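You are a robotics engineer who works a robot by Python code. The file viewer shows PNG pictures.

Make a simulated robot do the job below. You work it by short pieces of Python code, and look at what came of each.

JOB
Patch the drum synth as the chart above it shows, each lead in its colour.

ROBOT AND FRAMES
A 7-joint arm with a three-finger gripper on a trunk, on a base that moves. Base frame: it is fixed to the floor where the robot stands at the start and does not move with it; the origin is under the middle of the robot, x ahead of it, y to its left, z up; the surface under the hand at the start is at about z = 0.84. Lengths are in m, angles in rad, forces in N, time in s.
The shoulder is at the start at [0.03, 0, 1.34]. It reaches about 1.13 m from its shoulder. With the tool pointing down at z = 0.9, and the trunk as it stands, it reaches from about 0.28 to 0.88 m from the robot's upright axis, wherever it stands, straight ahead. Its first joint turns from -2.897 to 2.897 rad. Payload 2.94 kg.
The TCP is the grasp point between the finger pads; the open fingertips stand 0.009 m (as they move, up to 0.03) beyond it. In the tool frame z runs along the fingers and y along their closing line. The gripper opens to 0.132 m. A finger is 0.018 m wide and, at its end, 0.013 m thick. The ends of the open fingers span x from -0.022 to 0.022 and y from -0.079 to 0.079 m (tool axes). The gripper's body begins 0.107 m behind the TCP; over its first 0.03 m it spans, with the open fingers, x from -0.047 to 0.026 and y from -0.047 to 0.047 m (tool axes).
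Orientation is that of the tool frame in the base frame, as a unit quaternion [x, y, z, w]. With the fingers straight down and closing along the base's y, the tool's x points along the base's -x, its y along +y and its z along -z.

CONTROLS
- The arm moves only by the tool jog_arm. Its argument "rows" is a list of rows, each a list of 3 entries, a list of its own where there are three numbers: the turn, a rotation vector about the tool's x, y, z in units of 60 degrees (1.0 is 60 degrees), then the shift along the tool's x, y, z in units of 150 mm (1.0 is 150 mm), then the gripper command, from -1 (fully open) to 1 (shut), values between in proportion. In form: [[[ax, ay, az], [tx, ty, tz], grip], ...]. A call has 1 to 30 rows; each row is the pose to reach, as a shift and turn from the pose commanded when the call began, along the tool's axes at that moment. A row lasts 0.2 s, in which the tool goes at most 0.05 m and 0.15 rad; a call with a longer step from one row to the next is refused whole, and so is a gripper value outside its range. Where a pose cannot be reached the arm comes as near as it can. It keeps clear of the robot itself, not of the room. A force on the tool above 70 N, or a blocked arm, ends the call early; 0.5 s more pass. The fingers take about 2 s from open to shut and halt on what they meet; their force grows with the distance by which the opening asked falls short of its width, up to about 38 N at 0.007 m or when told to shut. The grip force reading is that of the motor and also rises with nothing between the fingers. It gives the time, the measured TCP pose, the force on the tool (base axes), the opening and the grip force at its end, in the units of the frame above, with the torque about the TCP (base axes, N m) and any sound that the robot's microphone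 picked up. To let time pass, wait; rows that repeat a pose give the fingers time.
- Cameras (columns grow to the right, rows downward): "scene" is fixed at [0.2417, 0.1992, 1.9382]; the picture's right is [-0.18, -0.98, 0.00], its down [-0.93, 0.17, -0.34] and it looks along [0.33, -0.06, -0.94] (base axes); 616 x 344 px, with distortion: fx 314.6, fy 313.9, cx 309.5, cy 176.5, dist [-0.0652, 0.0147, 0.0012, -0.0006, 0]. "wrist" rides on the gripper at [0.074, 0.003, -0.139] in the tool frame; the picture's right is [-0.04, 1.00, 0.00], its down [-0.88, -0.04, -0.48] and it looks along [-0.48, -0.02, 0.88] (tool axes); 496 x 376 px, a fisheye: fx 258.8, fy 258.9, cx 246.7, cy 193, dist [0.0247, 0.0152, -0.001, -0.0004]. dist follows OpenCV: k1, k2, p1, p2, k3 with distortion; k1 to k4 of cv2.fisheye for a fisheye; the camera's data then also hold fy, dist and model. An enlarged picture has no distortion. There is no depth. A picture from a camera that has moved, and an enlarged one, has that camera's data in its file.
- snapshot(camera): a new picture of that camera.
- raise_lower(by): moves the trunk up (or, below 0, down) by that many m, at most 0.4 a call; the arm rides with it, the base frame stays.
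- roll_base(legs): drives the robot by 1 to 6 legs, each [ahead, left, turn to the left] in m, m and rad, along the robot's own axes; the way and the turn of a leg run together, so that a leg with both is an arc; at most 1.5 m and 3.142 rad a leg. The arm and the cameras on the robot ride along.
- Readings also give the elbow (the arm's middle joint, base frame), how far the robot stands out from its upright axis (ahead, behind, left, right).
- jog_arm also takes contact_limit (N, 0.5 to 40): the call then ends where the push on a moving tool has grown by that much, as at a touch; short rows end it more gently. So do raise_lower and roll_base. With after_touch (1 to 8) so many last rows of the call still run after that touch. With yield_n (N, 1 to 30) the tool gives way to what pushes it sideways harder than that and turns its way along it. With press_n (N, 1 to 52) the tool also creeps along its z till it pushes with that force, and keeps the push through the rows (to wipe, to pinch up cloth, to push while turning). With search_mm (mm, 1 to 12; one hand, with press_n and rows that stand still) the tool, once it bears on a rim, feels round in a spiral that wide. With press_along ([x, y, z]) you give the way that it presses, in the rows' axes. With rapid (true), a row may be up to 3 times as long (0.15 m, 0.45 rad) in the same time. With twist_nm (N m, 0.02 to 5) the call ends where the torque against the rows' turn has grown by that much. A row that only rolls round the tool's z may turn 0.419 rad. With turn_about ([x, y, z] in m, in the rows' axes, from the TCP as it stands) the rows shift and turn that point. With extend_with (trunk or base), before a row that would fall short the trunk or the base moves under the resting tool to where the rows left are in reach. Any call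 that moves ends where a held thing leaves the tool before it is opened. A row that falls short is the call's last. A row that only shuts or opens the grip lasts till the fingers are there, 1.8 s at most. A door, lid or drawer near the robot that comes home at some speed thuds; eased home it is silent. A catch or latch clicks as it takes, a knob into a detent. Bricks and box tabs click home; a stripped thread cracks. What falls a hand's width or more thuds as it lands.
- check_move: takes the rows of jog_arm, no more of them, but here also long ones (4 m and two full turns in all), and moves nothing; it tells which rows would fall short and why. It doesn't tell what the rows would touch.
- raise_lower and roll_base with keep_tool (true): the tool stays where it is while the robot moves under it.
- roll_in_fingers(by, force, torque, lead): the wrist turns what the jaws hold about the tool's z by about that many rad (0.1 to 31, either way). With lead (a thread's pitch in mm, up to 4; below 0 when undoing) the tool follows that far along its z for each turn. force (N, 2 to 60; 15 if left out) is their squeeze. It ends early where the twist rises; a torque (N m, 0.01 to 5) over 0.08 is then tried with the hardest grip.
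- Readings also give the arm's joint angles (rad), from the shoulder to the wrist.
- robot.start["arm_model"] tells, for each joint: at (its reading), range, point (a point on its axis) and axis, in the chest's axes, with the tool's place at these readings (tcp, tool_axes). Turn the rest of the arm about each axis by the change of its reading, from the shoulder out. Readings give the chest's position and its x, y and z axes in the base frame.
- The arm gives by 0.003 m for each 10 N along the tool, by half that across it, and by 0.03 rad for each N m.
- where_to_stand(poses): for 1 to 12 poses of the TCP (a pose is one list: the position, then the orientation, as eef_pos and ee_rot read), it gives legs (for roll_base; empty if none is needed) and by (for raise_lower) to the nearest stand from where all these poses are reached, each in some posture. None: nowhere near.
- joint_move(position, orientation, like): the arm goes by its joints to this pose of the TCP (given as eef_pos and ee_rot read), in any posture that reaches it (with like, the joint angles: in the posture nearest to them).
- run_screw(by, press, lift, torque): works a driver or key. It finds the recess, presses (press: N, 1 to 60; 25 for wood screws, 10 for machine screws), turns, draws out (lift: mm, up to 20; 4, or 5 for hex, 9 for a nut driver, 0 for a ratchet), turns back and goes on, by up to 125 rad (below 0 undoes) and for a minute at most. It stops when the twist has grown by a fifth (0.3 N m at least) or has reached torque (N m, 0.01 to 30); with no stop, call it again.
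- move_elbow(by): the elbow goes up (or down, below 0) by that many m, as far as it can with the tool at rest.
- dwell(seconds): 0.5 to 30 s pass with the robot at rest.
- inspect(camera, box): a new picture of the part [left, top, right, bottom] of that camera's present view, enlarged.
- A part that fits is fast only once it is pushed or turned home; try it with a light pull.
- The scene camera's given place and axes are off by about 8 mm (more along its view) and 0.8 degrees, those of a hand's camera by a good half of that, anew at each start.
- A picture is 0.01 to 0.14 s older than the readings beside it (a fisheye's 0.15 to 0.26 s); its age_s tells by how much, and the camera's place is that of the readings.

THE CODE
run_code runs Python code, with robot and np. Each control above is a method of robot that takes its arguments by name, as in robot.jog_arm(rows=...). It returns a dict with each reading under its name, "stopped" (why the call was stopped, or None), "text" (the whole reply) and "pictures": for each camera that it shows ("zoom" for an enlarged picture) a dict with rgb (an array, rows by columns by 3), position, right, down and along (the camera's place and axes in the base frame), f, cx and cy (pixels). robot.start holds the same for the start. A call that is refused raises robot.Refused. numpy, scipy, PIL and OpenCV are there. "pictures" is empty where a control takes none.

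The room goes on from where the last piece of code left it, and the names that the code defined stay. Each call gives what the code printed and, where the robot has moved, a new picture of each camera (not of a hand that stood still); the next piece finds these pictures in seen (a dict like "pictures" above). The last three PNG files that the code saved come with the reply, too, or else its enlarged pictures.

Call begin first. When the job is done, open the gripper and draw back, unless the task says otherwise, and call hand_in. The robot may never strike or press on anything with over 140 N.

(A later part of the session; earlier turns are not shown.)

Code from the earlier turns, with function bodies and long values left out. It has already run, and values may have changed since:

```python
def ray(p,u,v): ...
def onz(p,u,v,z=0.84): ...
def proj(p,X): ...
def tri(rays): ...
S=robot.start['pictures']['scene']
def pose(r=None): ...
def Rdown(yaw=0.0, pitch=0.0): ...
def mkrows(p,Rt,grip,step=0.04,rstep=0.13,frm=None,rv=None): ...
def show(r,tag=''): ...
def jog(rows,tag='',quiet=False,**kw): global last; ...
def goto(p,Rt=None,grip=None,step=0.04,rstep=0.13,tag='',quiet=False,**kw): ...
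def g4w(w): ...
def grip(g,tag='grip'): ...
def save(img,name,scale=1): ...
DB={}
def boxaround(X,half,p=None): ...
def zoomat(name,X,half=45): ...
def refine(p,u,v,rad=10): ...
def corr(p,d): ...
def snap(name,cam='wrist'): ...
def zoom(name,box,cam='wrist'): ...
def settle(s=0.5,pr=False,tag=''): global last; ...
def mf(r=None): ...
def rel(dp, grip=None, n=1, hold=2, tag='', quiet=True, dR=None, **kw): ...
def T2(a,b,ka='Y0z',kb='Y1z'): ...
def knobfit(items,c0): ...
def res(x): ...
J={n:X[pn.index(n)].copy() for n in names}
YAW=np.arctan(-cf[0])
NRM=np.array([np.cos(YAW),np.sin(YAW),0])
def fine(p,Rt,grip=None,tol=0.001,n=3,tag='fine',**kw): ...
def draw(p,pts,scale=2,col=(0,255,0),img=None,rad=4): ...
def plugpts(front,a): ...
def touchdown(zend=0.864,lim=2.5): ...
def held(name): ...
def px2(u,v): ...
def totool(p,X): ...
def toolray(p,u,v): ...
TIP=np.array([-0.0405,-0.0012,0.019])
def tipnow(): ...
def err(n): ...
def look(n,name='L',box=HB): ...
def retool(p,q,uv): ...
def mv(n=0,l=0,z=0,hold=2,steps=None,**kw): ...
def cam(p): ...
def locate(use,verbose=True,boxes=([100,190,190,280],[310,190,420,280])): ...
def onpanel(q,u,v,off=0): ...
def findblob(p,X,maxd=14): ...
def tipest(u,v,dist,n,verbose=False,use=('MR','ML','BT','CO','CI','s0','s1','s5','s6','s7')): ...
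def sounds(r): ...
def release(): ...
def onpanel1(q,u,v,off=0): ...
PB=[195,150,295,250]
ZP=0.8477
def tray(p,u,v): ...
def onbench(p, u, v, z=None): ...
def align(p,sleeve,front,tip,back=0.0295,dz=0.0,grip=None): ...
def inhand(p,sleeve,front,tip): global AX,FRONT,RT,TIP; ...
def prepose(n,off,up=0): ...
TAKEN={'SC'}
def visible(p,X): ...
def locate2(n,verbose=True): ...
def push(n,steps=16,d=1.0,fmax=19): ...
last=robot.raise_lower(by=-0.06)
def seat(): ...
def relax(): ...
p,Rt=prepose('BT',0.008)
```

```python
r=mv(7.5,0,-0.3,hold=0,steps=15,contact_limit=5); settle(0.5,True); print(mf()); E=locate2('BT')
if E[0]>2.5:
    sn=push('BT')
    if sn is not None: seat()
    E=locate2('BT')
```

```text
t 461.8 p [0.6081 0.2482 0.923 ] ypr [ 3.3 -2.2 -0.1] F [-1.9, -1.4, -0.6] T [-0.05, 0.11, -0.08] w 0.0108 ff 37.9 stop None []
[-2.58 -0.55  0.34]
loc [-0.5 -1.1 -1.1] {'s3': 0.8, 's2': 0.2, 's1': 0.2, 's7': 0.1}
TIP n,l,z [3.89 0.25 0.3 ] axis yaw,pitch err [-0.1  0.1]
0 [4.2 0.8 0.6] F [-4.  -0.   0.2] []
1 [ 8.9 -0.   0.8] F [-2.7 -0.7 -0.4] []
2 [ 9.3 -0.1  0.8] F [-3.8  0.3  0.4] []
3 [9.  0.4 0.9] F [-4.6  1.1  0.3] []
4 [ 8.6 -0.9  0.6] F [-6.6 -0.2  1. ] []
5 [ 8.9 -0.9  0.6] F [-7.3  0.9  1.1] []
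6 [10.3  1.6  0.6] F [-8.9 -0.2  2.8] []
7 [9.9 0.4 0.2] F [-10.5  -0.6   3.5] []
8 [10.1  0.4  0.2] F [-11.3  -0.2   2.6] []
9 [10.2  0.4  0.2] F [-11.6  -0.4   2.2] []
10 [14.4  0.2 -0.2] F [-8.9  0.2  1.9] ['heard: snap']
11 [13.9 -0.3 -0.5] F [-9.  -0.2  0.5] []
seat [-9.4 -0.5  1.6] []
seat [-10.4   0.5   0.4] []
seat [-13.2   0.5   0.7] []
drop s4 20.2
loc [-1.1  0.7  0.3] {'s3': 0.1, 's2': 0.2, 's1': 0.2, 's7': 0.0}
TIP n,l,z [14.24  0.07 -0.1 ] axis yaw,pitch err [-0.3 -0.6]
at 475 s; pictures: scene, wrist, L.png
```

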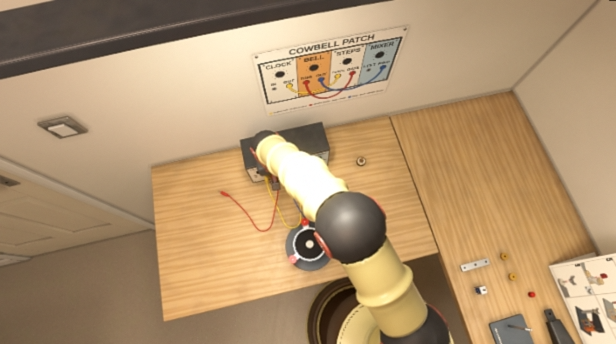

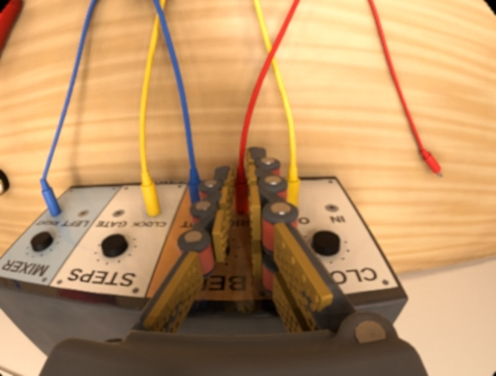

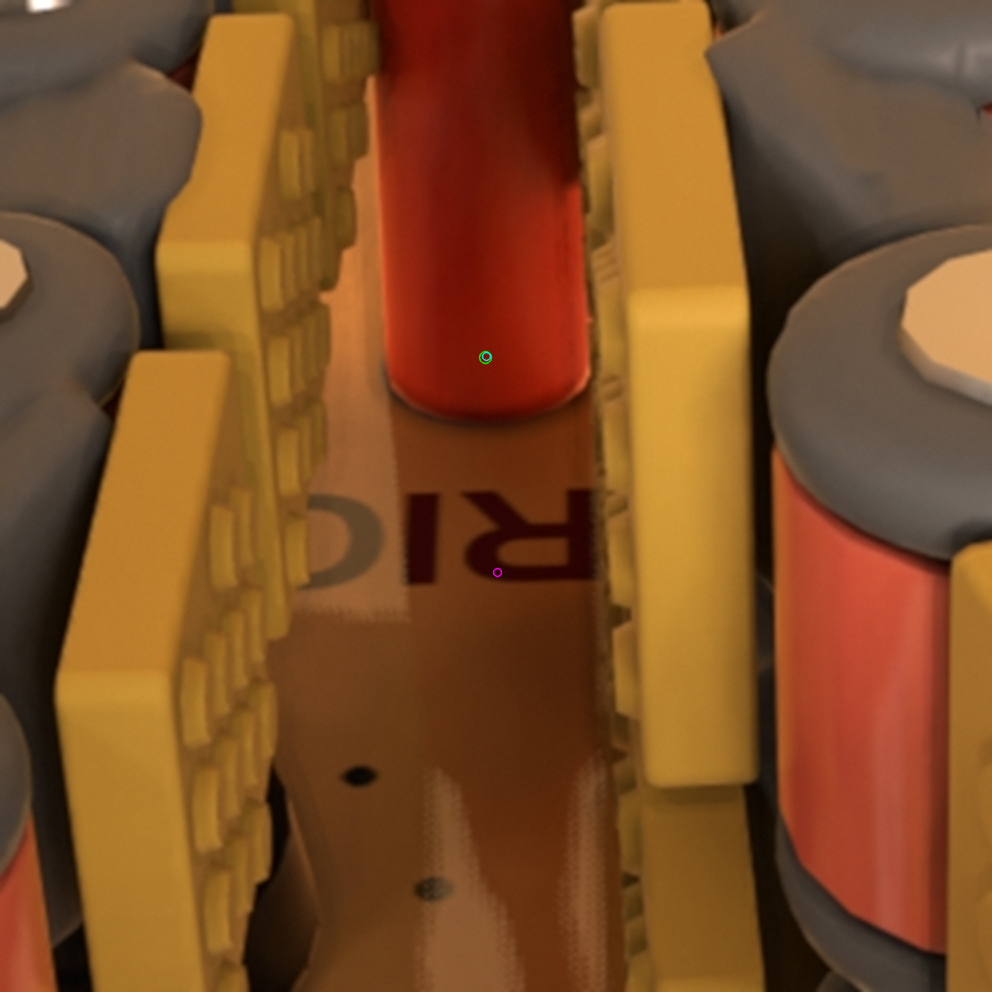

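```python
TAKEN.add('BT')
pf=snap('F0')
def release():
    grip(g4w(0.0175)); 
    mv(-2,0,0,hold=0); rel(-NRM*0.004+np.array([0,0,0.03]),n=6,hold=0,contact_limit=5)
    if not last['stopped']: rel(-NRM*0.02+np.array([0,0,0.03]),n=3,hold=1)
relax(); release()
s_=onz(pf,423,151,ZP); t_=onz(pf,441,176,ZP); a=(t_-s_)/np.linalg.norm(t_-s_); yawp=np.arctan2(a[1],a[0]); print(s_,t_,np.degrees(yawp))
if not last['stopped']:
    goto([0.57,0.38,1.0],Rdown(np.radians(25)),grip=g4w(0.04),quiet=True)
    goto(np.r_[(s_+a*0.006)[:2],0.93],Rdown(yawp,np.radians(2)),grip=g4w(0.04),step=0.02,quiet=True); settle(0.8,True)
    p=zoom('P0',[185,105,305,225]); save(p['rgb'],'a.png',2)
```

```text
relax [-9.5  0.1 -0.4] []
relax [-5.5 -1.1 -0.8] []
relax [-2.7 -0.3 -2. ] []
grip t 479.2 p [0.6191 0.2478 0.9235] ypr [ 3.4 -2.2  0.3] F [0.6, -1.0, -0.2] T [0.02, -0.01, 0.04] w 0.0173 ff 0.0 stop None []
[0.6097 0.4307 0.8477] [0.6364 0.4677 0.8477] 54.07979392257975
 t 486.1 p [0.6162 0.4333 0.9305] ypr [53.9 -2.1 -0.2] F [0.1, -1.0, -1.0] T [-0.03, -0.01, 0.0] w 0.0402 ff 0.0 stop None []
at 486 s; pictures: scene, wrist, a.png
```

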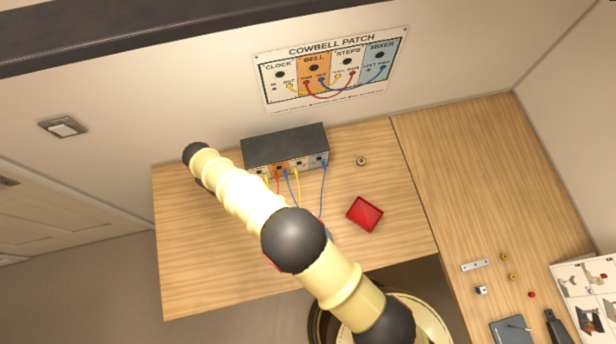

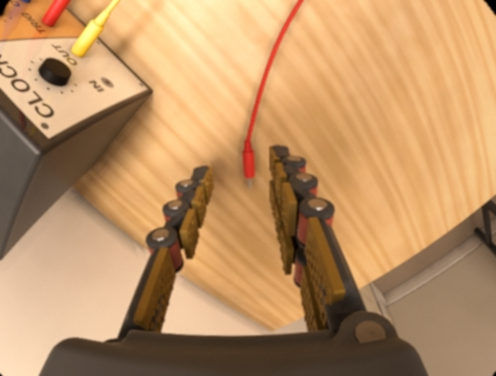

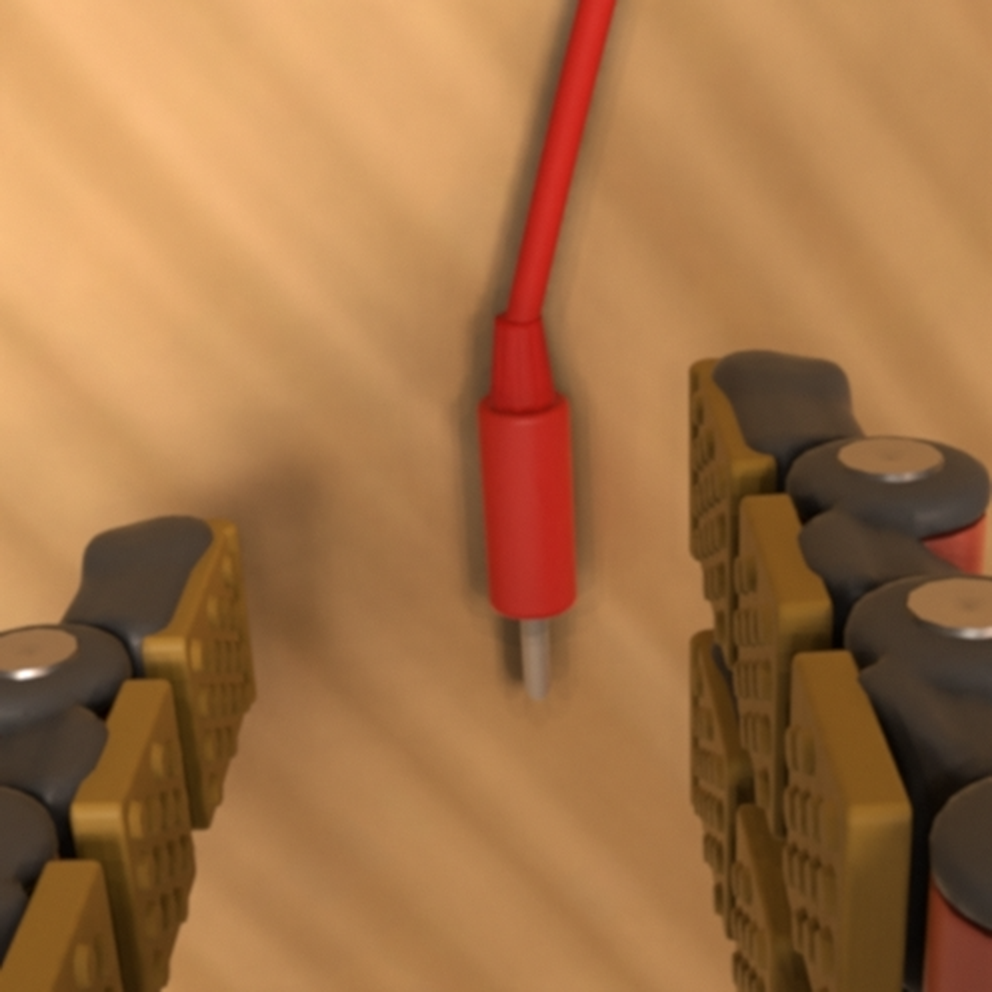

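```python
align(p,(519,317),(533,598),(537,696),dz=-0.042,grip=g4w(0.026)); settle(0.5,True)
p=zoom('P0',PB); save(p['rgb'],'a.png',2)
```

```text
len 0.0495 0.0357 dyaw 0.4 shift [ -3.8   3.2 -42. ]
 t 489.0 p [0.6103 0.4371 0.8891] ypr [54.5 -2.5  0. ] F [-0.1, 0.2, -0.1] T [0.03, 0.01, -0.02] w 0.0263 ff 0.0 stop None []
at 489 s; pictures: scene, wrist, a.png
```

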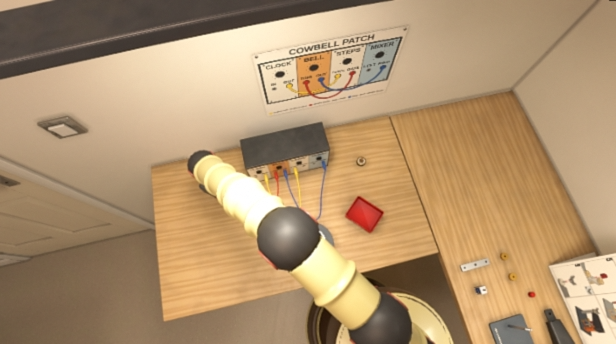

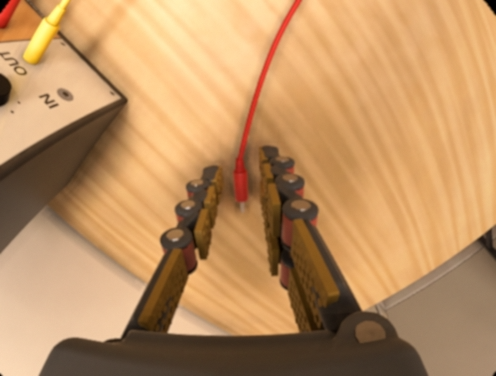

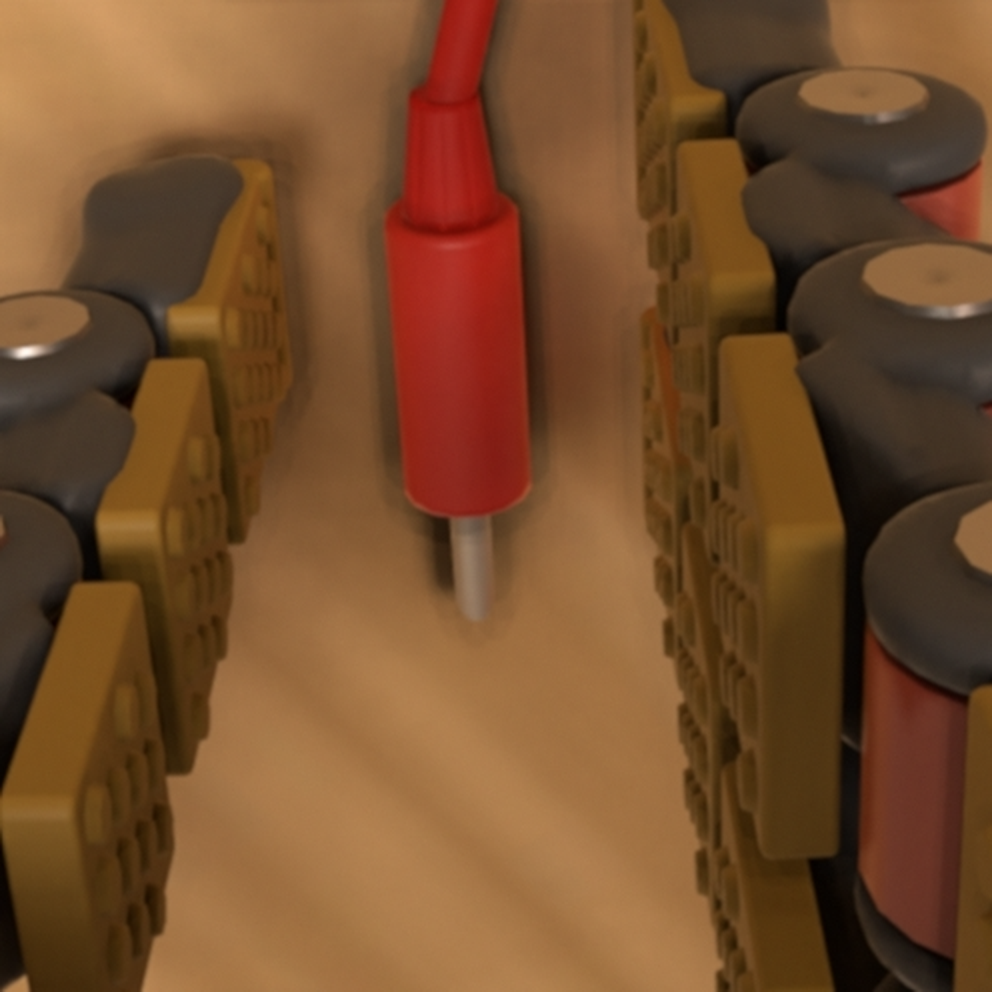

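```python
align(p,(446,95),(468,485),(475,618),dz=-0.005)
touchdown(); rel([0,0,0.0005],hold=2); show(last)
p=zoom('P1',PB)
grip(g4w(0.015)); grip(1.0); settle(0.5,True)
p=zoom('P2',PB); save(p['rgb'],'a.png',2)
```

```text
len 0.0499 0.036 dyaw -0.2 shift [ 1.7  0.4 -5. ]
 t 492.8 p [0.6117 0.4364 0.8698] ypr [54.  -2.3  0.1] F [0.4, -0.2, 0.1] T [-0.03, 0.04, 0.0] w 0.0263 ff 0.1 stop stopped in row 6: the force on the tool changed by as much as was asked; the commanded pose now lies on the row's line, as far along as the tool got []
 t 493.5 p [0.6119 0.4367 0.8719] ypr [54.  -2.3  0.1] F [0.4, -0.7, 0.7] T [0.05, 0.0, 0.02] w 0.0263 ff 0.1 stop None []
grip t 494.5 p [0.6118 0.437  0.8719] ypr [54.  -2.1  0.1] F [0.2, -0.1, 0.3] T [-0.01, -0.01, 0.0] w 0.015 ff 0.0 stop None []
grip t 495.9 p [0.6116 0.4362 0.8717] ypr [54.  -2.1  0.1] F [-0.1, -0.1, -0.1] T [-0.01, 0.0, 0.0] w 0.0106 ff 37.9 stop None []
 t 496.4 p [0.6116 0.4363 0.8717] ypr [54.  -2.1  0.1] F [0.5, -0.4, 0.1] T [0.01, 0.02, -0.02] w 0.0106 ff 38.2 stop None []
at 496 s; pictures: scene, wrist, a.png
```

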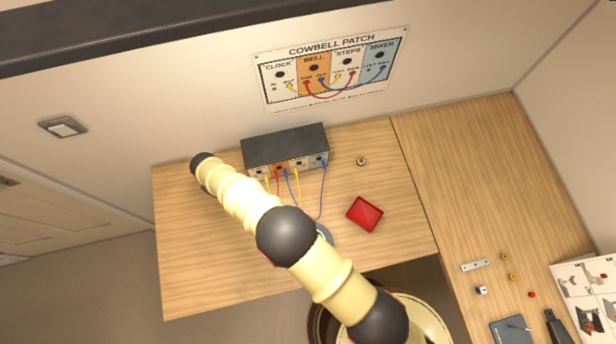

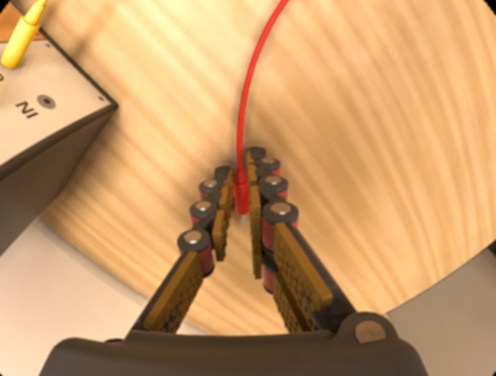

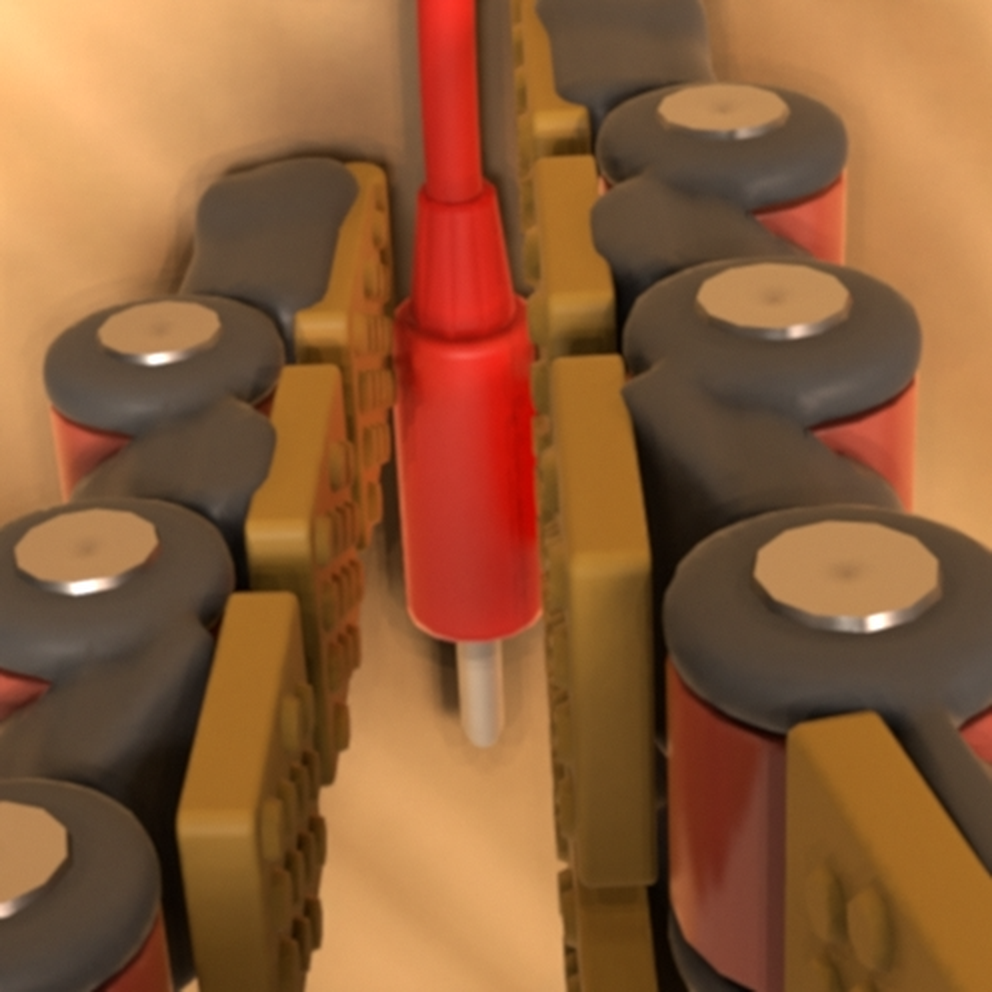

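```python
inhand(DB['P2'],(458,193),(476,606),(484,744))
rel([-0.003,0,0.03],n=4,hold=0)
goto([0.585,0.41,0.96],RT,step=0.012,rstep=0.06,quiet=True)
for q in ([0.585,0.33,1.04],[0.585,0.25,1.07],[0.588,0.16,1.04]):
    goto(q,RT,step=0.012,quiet=True)
settle(1.0,True)
zoom('S1',[220,150,370,270],'scene'); save(DB['S1']['rgb'],'b.png',1.5)
```

```text
sleeve [0.0054 0.0001 0.0237] front [-0.0306 -0.0004  0.025 ] tip [-0.0443 -0.0004  0.0255] AX [-0.9993 -0.0093  0.0367] len 0.04967827756992232
 t 508.8 p [0.5873 0.1597 1.0418] ypr [ 3.3 -1.8 -0.2] F [0.2, 0.2, 0.5] T [0.02, 0.02, -0.03] w 0.0106 ff 37.9 stop None []
at 509 s; pictures: scene, wrist, b.png
```

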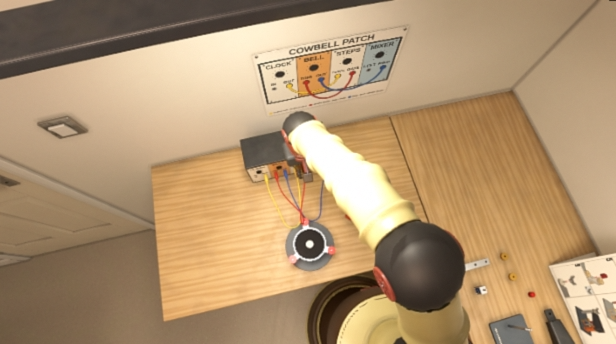

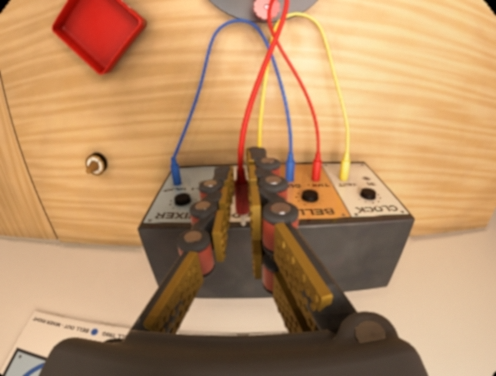

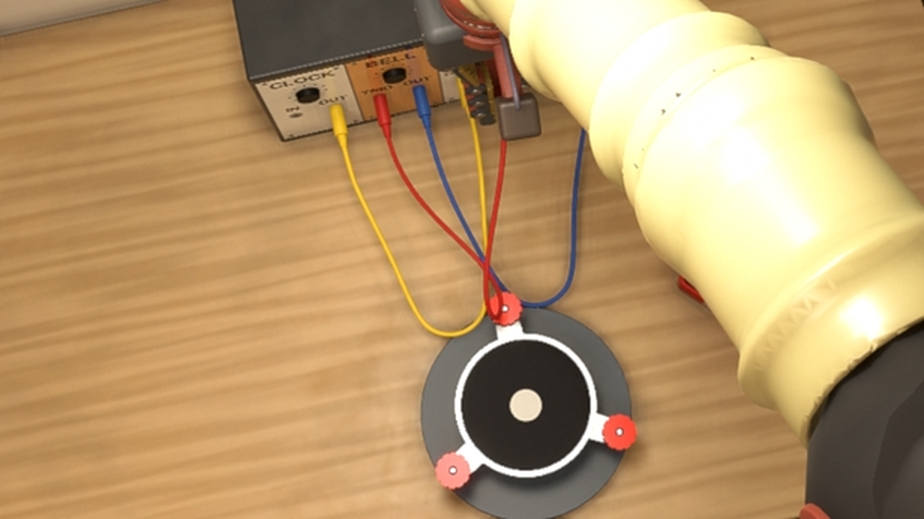

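```python
goto([0.595,0.08,1.02],RT,step=0.01,quiet=True)
goto([0.596,0.08,0.962],RT,step=0.008,quiet=True); settle(1.5,True)
zoom('S1',[240,160,360,260],'scene'); save(DB['S1']['rgb'],'b.png',1.5)
```

```text
t 514.5 p [0.596  0.0801 0.9619] ypr [ 3.4 -2.4  0.3] F [0.2, -0.1, 0.0] T [0.0, 0.03, -0.01] w 0.0106 ff 38.1 stop None []
at 515 s; pictures: scene, wrist, b.png
```

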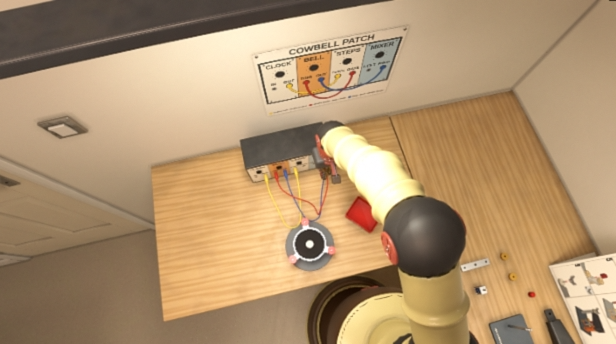

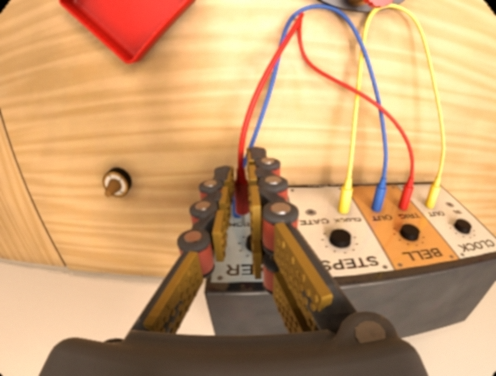

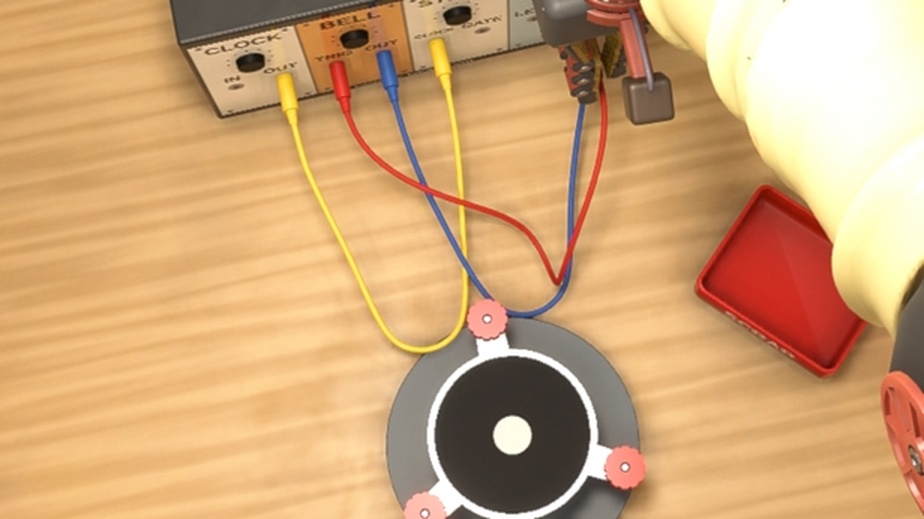

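```python
TIP=np.array([-0.0437,-0.0006,0.0247])
goto([0.596,0.13,0.95],RT,step=0.008,quiet=True)
p,Rt=prepose('SG',0.012,0.012); goto(p,Rt,step=0.005,contact_limit=5); settle(0.5)
p,Rt=prepose('SG',0.008); goto(p,Rt,step=0.004,contact_limit=5); settle(0.8,True)
E=locate2('SG')
```

```text
t 517.7 p [0.5975 0.1428 0.9327] ypr [ 3.7 -1.8  0.1] F [-0.4, 0.1, -0.3] T [0.01, 0.01, 0.0] w 0.0106 ff 37.7 stop None []
 t 519.3 p [0.5981 0.1457 0.9248] ypr [ 3.7 -2.1 -0.2] F [-0.3, 0.0, -0.4] T [-0.02, 0.0, 0.01] w 0.0106 ff 37.8 stop None []
 t 520.1 p [0.5981 0.1454 0.9247] ypr [ 3.7 -2.1 -0.2] F [0.2, -0.6, -0.8] T [0.0, -0.03, 0.0] w 0.0106 ff 37.6 stop None []
loc [-0.  -0.9  0.8] {'s4': 0.1, 's5': 0.1}
TIP n,l,z [-9.99  0.54  1.52] axis yaw,pitch err [0.1 0. ]
at 520 s; pictures: scene, wrist, L.png
```

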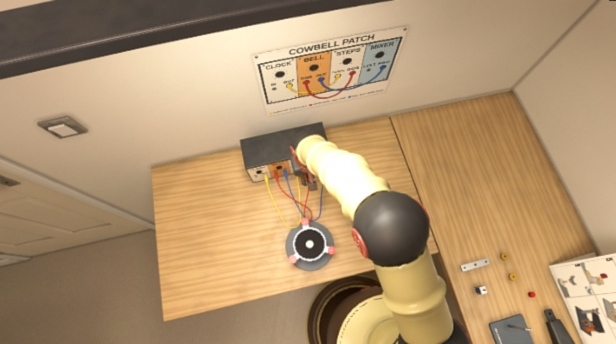

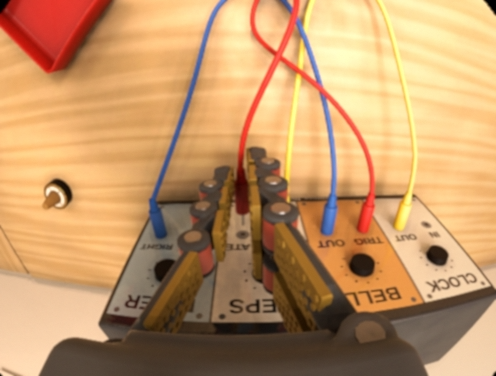

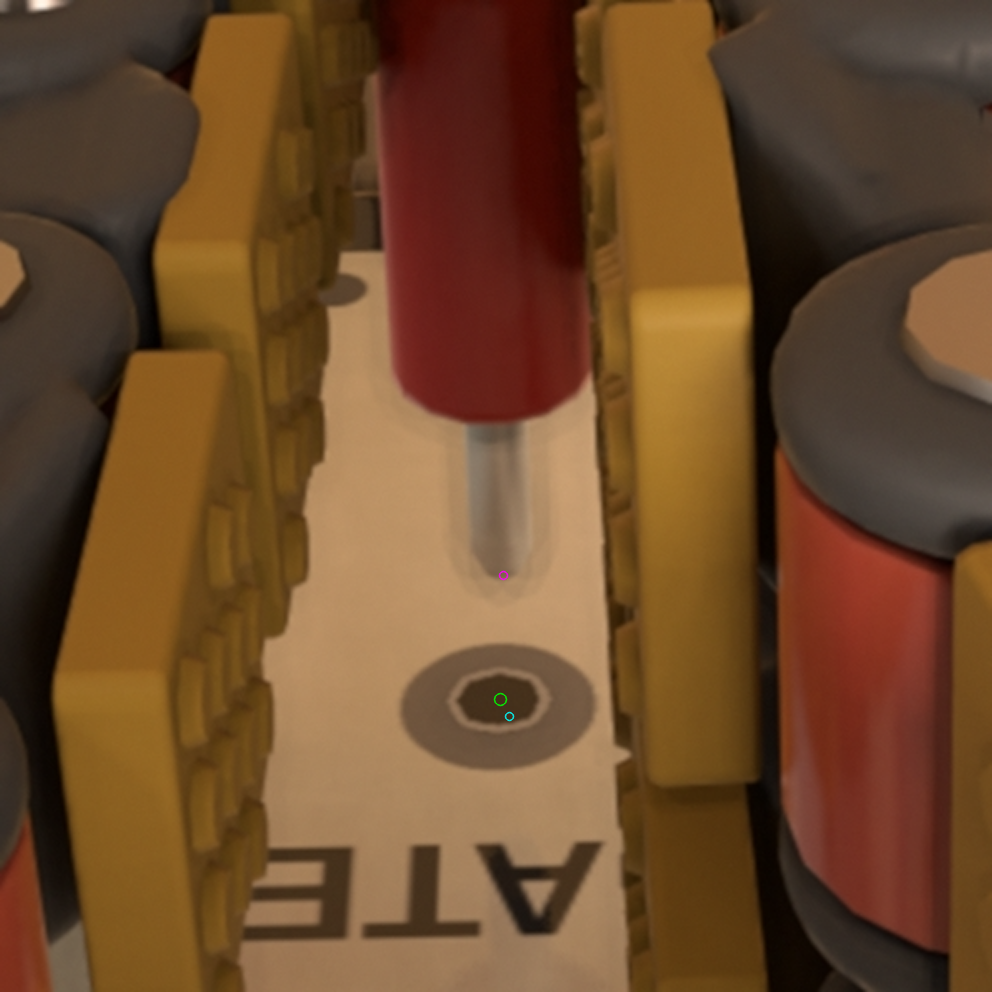

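```python
mv(7.3,-0.4,-1.1); settle(0.6,True); E=locate2('SG')
```

```text
t 522.0 p [0.6056 0.145  0.9222] ypr [ 3.7 -2.1 -0.2] F [-0.5, -0.5, 0.3] T [-0.01, -0.03, -0.01] w 0.0106 ff 38.2 stop None []
loc [-0.8 -0.1 -0. ] {'s4': 0.1, 's5': 0.1}
TIP n,l,z [-2.69  0.13 -0.22] axis yaw,pitch err [0.1 0. ]
at 522 s; pictures: scene, wrist, L.png
```

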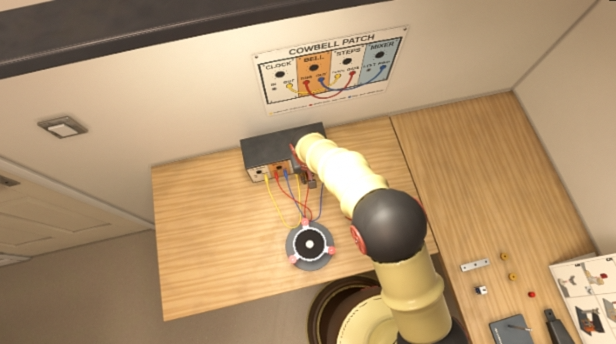

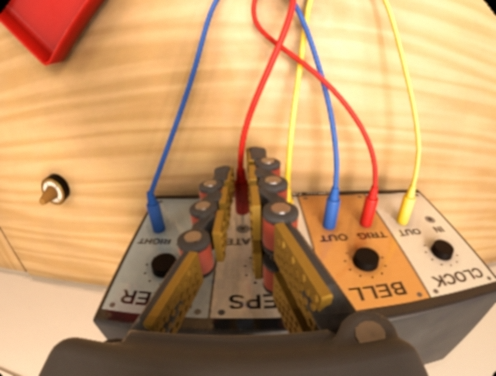

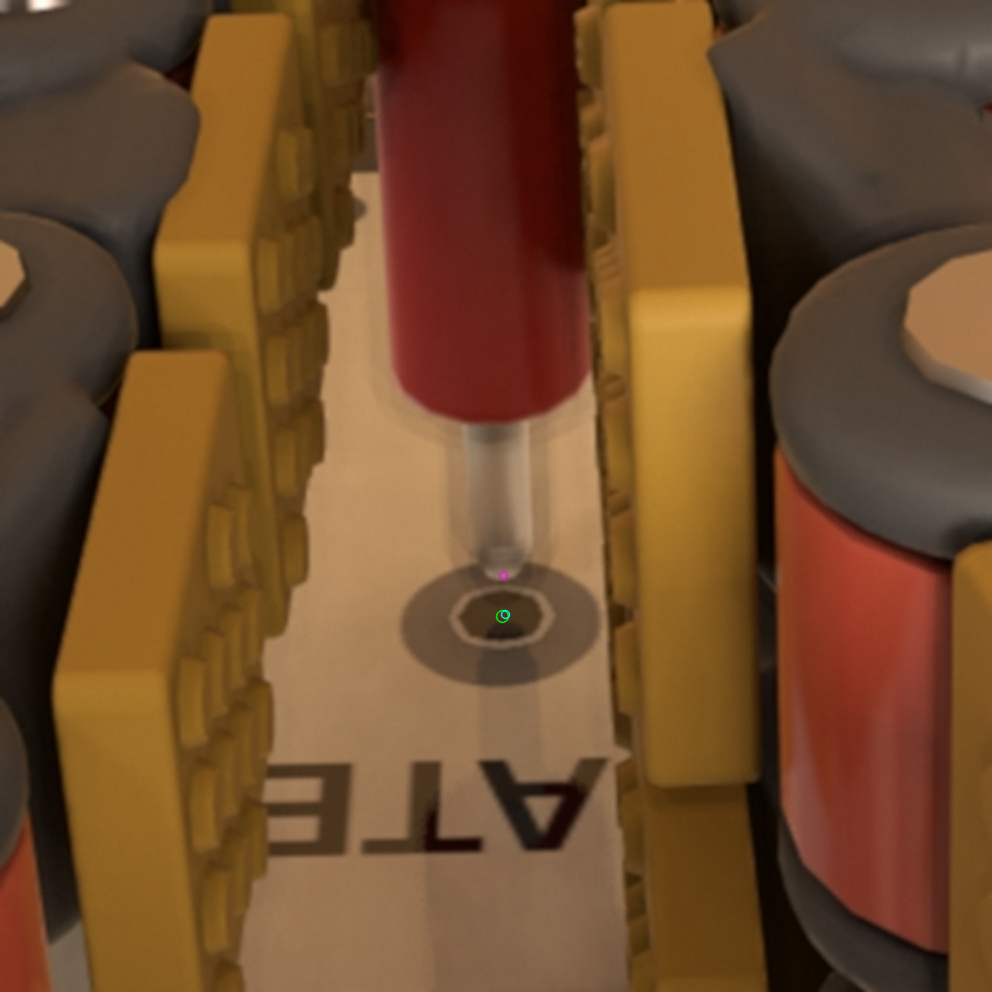

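```python
mv(0,0,1.1); settle(0.6,True); E=locate2('SG')
```

```text
t 523.3 p [0.6074 0.1445 0.9237] ypr [ 3.7 -2.1 -0.2] F [0.6, 0.3, 0.5] T [0.03, -0.02, 0.02] w 0.0106 ff 37.7 stop None []
loc [-0.1 -0.3  0.6] {'s4': 0.1, 's5': 0.1}
TIP n,l,z [-1.77  0.    0.88] axis yaw,pitch err [0.1 0. ]
at 523 s; pictures: scene, wrist, L.png
```

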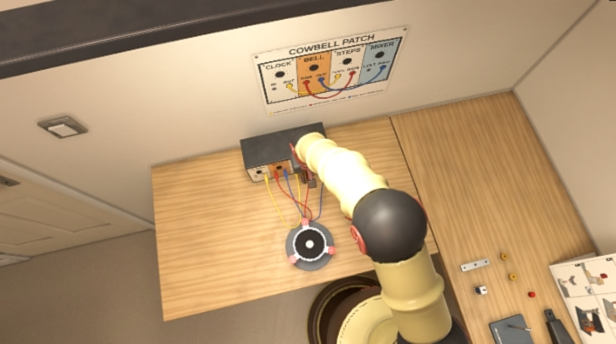

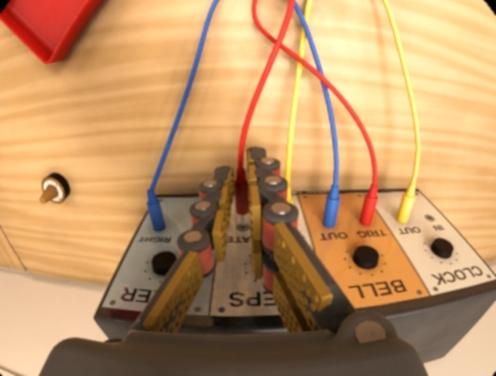

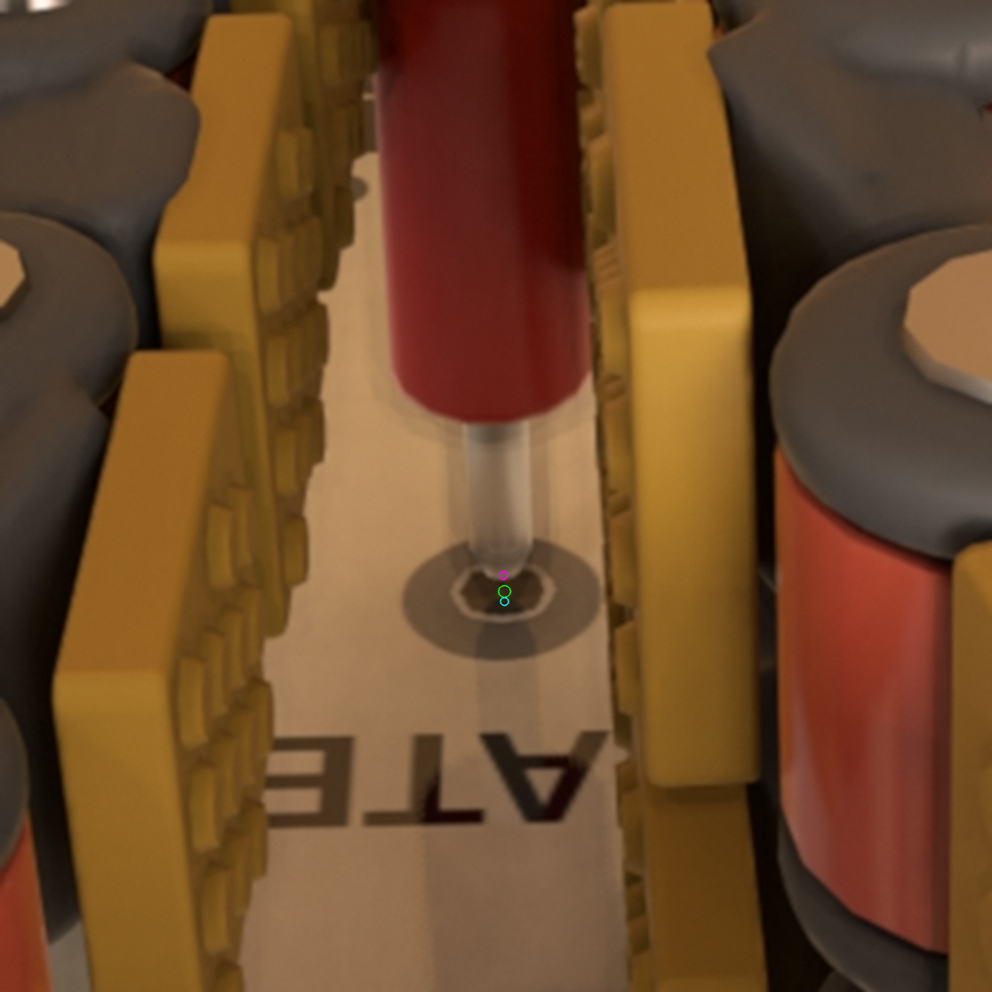

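```python
r=mv(6.5,0,0.1,hold=0,steps=13,contact_limit=5); settle(0.5,True); print(mf()); E=locate2('SG')
if E[0]>2.0:
    sn=push('SG')
    if sn is not None: seat()
    E=locate2('SG')
```

```text
t 526.6 p [0.6107 0.1445 0.9247] ypr [ 3.9 -1.9 -0.2] F [-3.5, 1.4, 0.7] T [0.02, 0.02, 0.0] w 0.0106 ff 37.4 stop None []
[-2.84  1.25  0.02]
loc [ 0.3 -0.3 -1.2] {'s0': 0.1, 's4': 0.2, 's5': 0.1}
TIP n,l,z [3.63 0.02 0.6 ] axis yaw,pitch err [ 0.2 -0.1]
0 [ 4.8 -0.1  1. ] F [-3.5  1.5  0.6] []
1 [6.3 0.3 0.9] F [-4.7  1.4  1. ] []
2 [7.6 0.6 2.1] F [-2.9 -0.  -0. ] []
3 [8.  0.4 1.9] F [-4.4 -1.5  0.8] []
4 [8.  0.4 1.9] F [-4.8 -1.4  0.7] []
5 [ 7.7 -0.1  0.1] F [-5.5 -1.3  0.7] []
6 [10.1  0.9  0.3] F [-8.3 -0.2  0.9] []
7 [10.2  0.9  0.3] F [-8.6 -0.4  1.2] []
8 [10.1  0.5  0.7] F [-10.1   0.3   1.6] []
9 [10.5  0.5  0.7] F [-11.9   0.4   2.1] []
10 [14.2  0.9  1.1] F [-8.8  1.5  1.4] ['heard: snap']
11 [14.7  1.   1.1] F [-9.6  0.3  2. ] []
seat [-9.3  0.4  2.6] []
seat [-10.1   0.    2.8] []
seat [-13.1   0.8   3.3] []
loc [  4.3 -12.1   8.9] {'s4': 1.3, 's5': 0.8}
TIP n,l,z [17.86 -3.72 10.2 ] axis yaw,pitch err [ 4.4 -0.4]
at 540 s; pictures: scene, wrist, L.png
```

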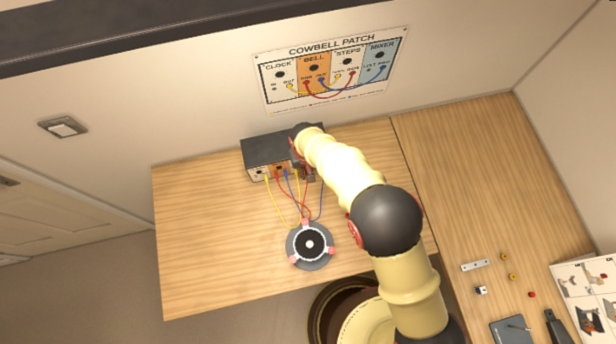

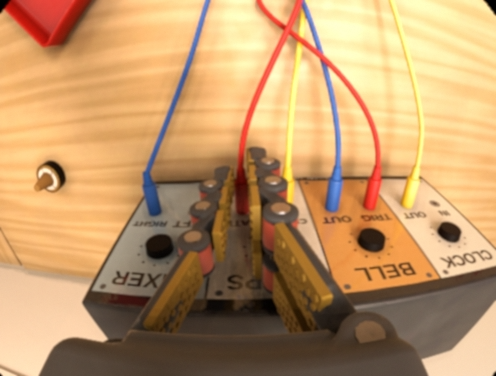

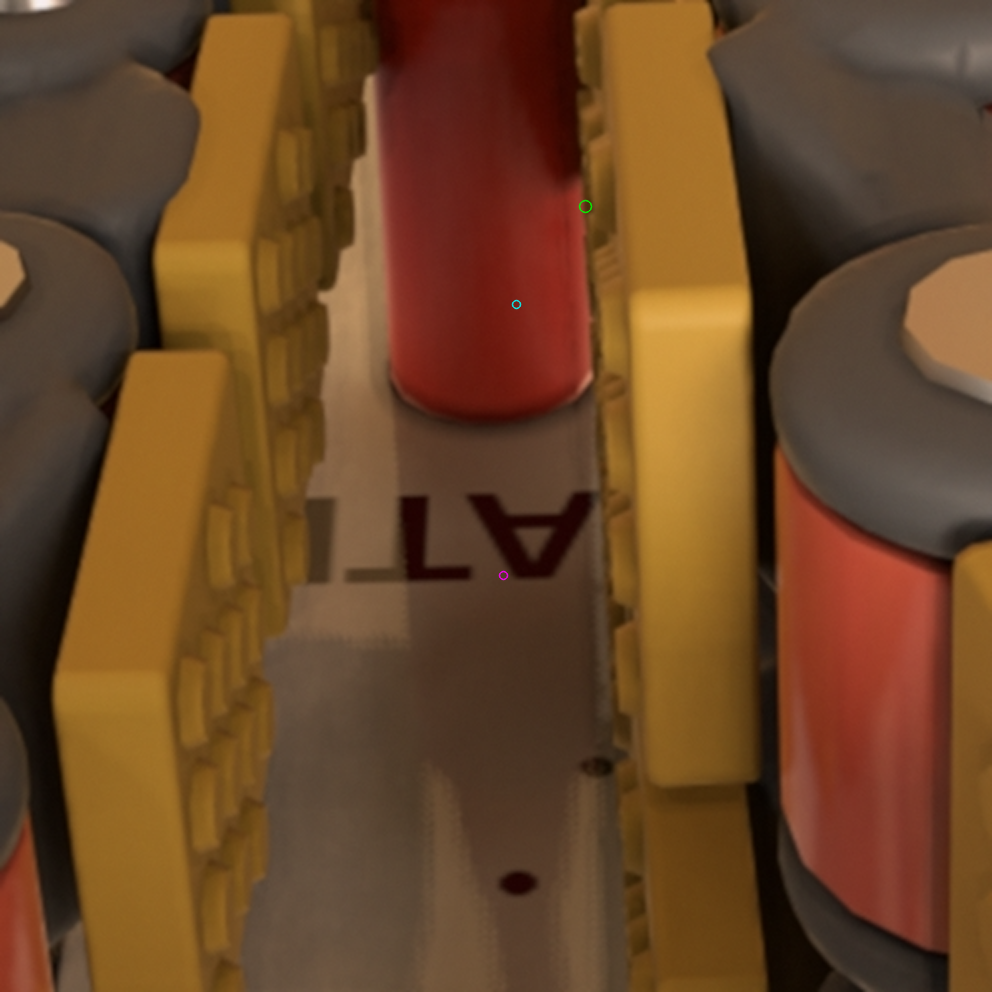

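```python
TAKEN.add('SG')
relax(); release()
goto([0.58,0.18,1.07],Rdown(YAW),grip=-1.0,quiet=True)
goto([0.635,0.24,1.07],Rdown(YAW+np.radians(90)),rstep=0.1,quiet=True); settle(1.0,True)
snap('Z0')
zoomat('Za',[J['MR'],J['SG'],J['SC'],J['MR']-NRM*0.03],half=30)
zoomat('Zb',[J['BO'],J['CO'],J['SC'],J['CO']-NRM*0.03],half=30)
save(DB['Za']['rgb'],'a.png',2);save(DB['Zb']['rgb'],'b.png',2)
```

```text
relax [-10.2   0.2   1.4] []
relax [-5.6 -0.6 -1.2] []
relax [-2.8 -1.6 -2.1] []
grip t 543.8 p [0.6228 0.1465 0.9259] ypr [ 3.4 -2.2  0. ] F [0.2, 0.5, 0.8] T [0.0, 0.0, -0.01] w 0.0178 ff 0.0 stop None []
 t 553.8 p [0.6356 0.2417 1.069 ] ypr [92.8  0.2  0.1] F [-0.5, -0.3, 0.5] T [0.0, -0.01, -0.03] w 0.1317 ff 0.2 stop None []
at 554 s; pictures: scene, wrist, a.png, b.png
```

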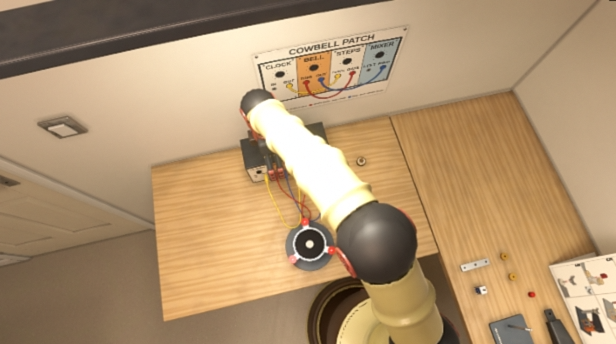

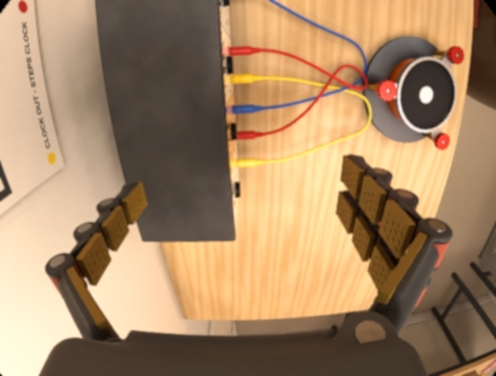

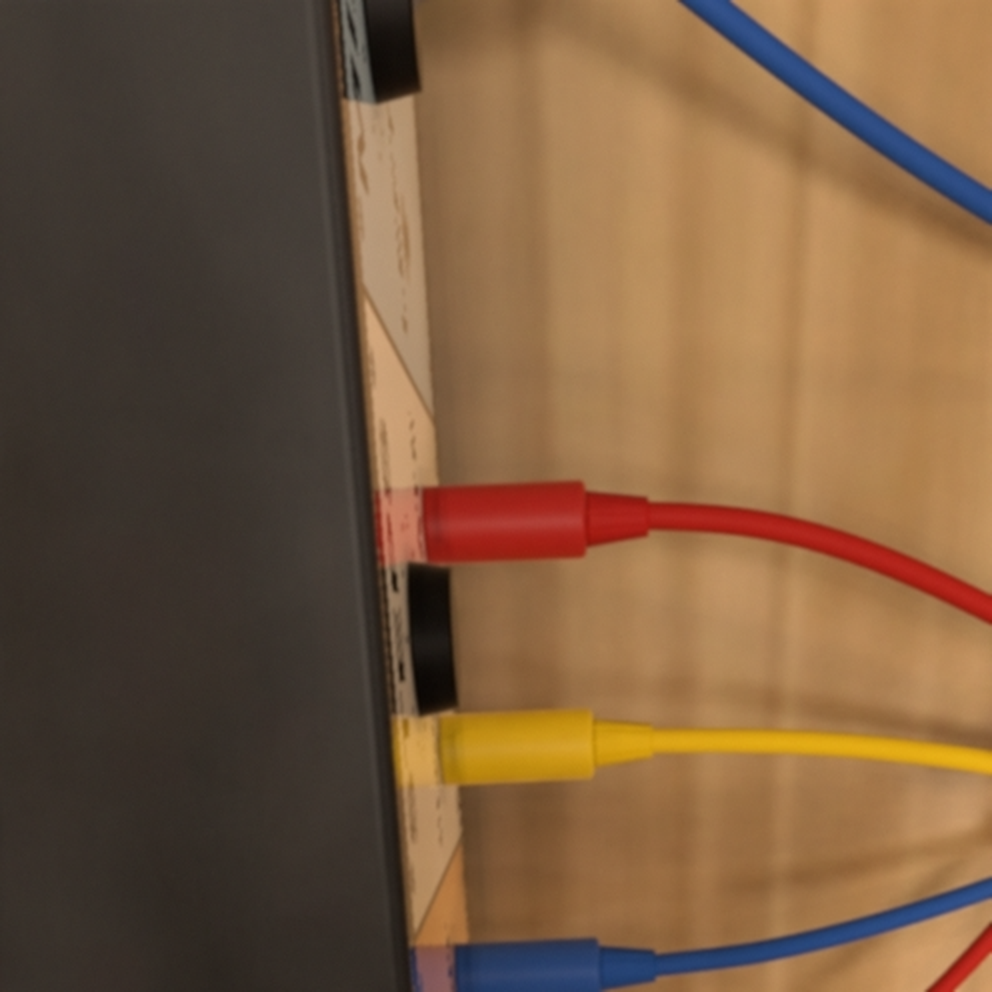

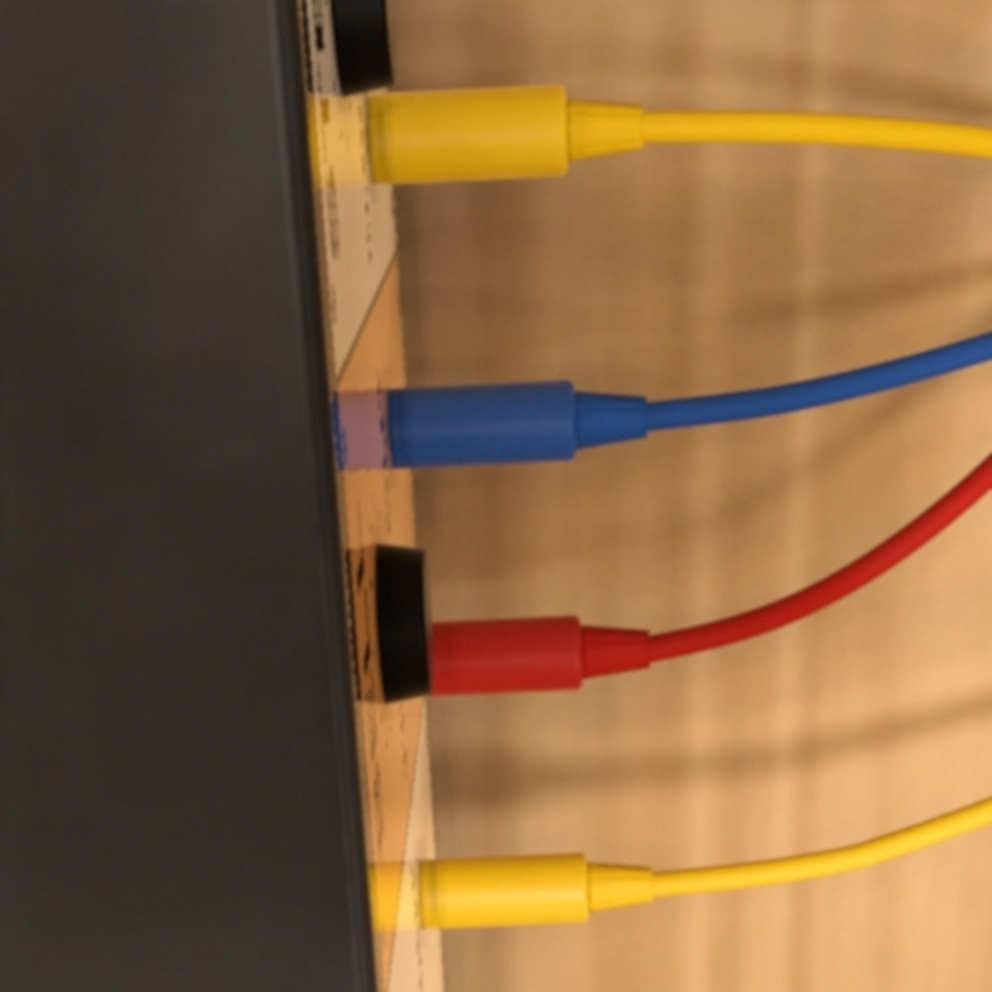

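```python
goto([0.635,0.12,1.07],Rdown(YAW+np.radians(90)),quiet=True); settle(1.0)
zoomat('Za',[J['MR'],J['SC'],J['MR']-NRM*0.03],half=30)
goto([0.52,0.17,1.10],Rdown(YAW),rstep=0.1,quiet=True); settle(1.0)
zoomat('Zc',[J['MR'],J['CI'],J['SC']-NRM*0.05],half=60)
save(np.hstack([DB['Za']['rgb'],DB['Zc']['rgb'][::-1,::-1]]),'a.png',2)
goto([0.50,-0.20,1.20],Rdown(0),quiet=True); settle(5.0,True)
zoom('S1',[190,110,400,280],'scene'); save(DB['S1']['rgb'],'b.png',2)
sn_=snap('Send','scene')
save(np.hstack([S['rgb'][100:300,140:450],sn_['rgb'][100:300,140:450]]),'c.png',3)
```

```text
t 568.5 p [ 0.4977 -0.2006  1.2028] ypr [ 0.2 -0.2  0.1] F [-0.8, -0.3, -0.6] T [-0.01, 0.0, 0.01] w 0.1317 ff 0.0 stop None []
at 569 s; pictures: scene, wrist, a.png, b.png, c.png
```

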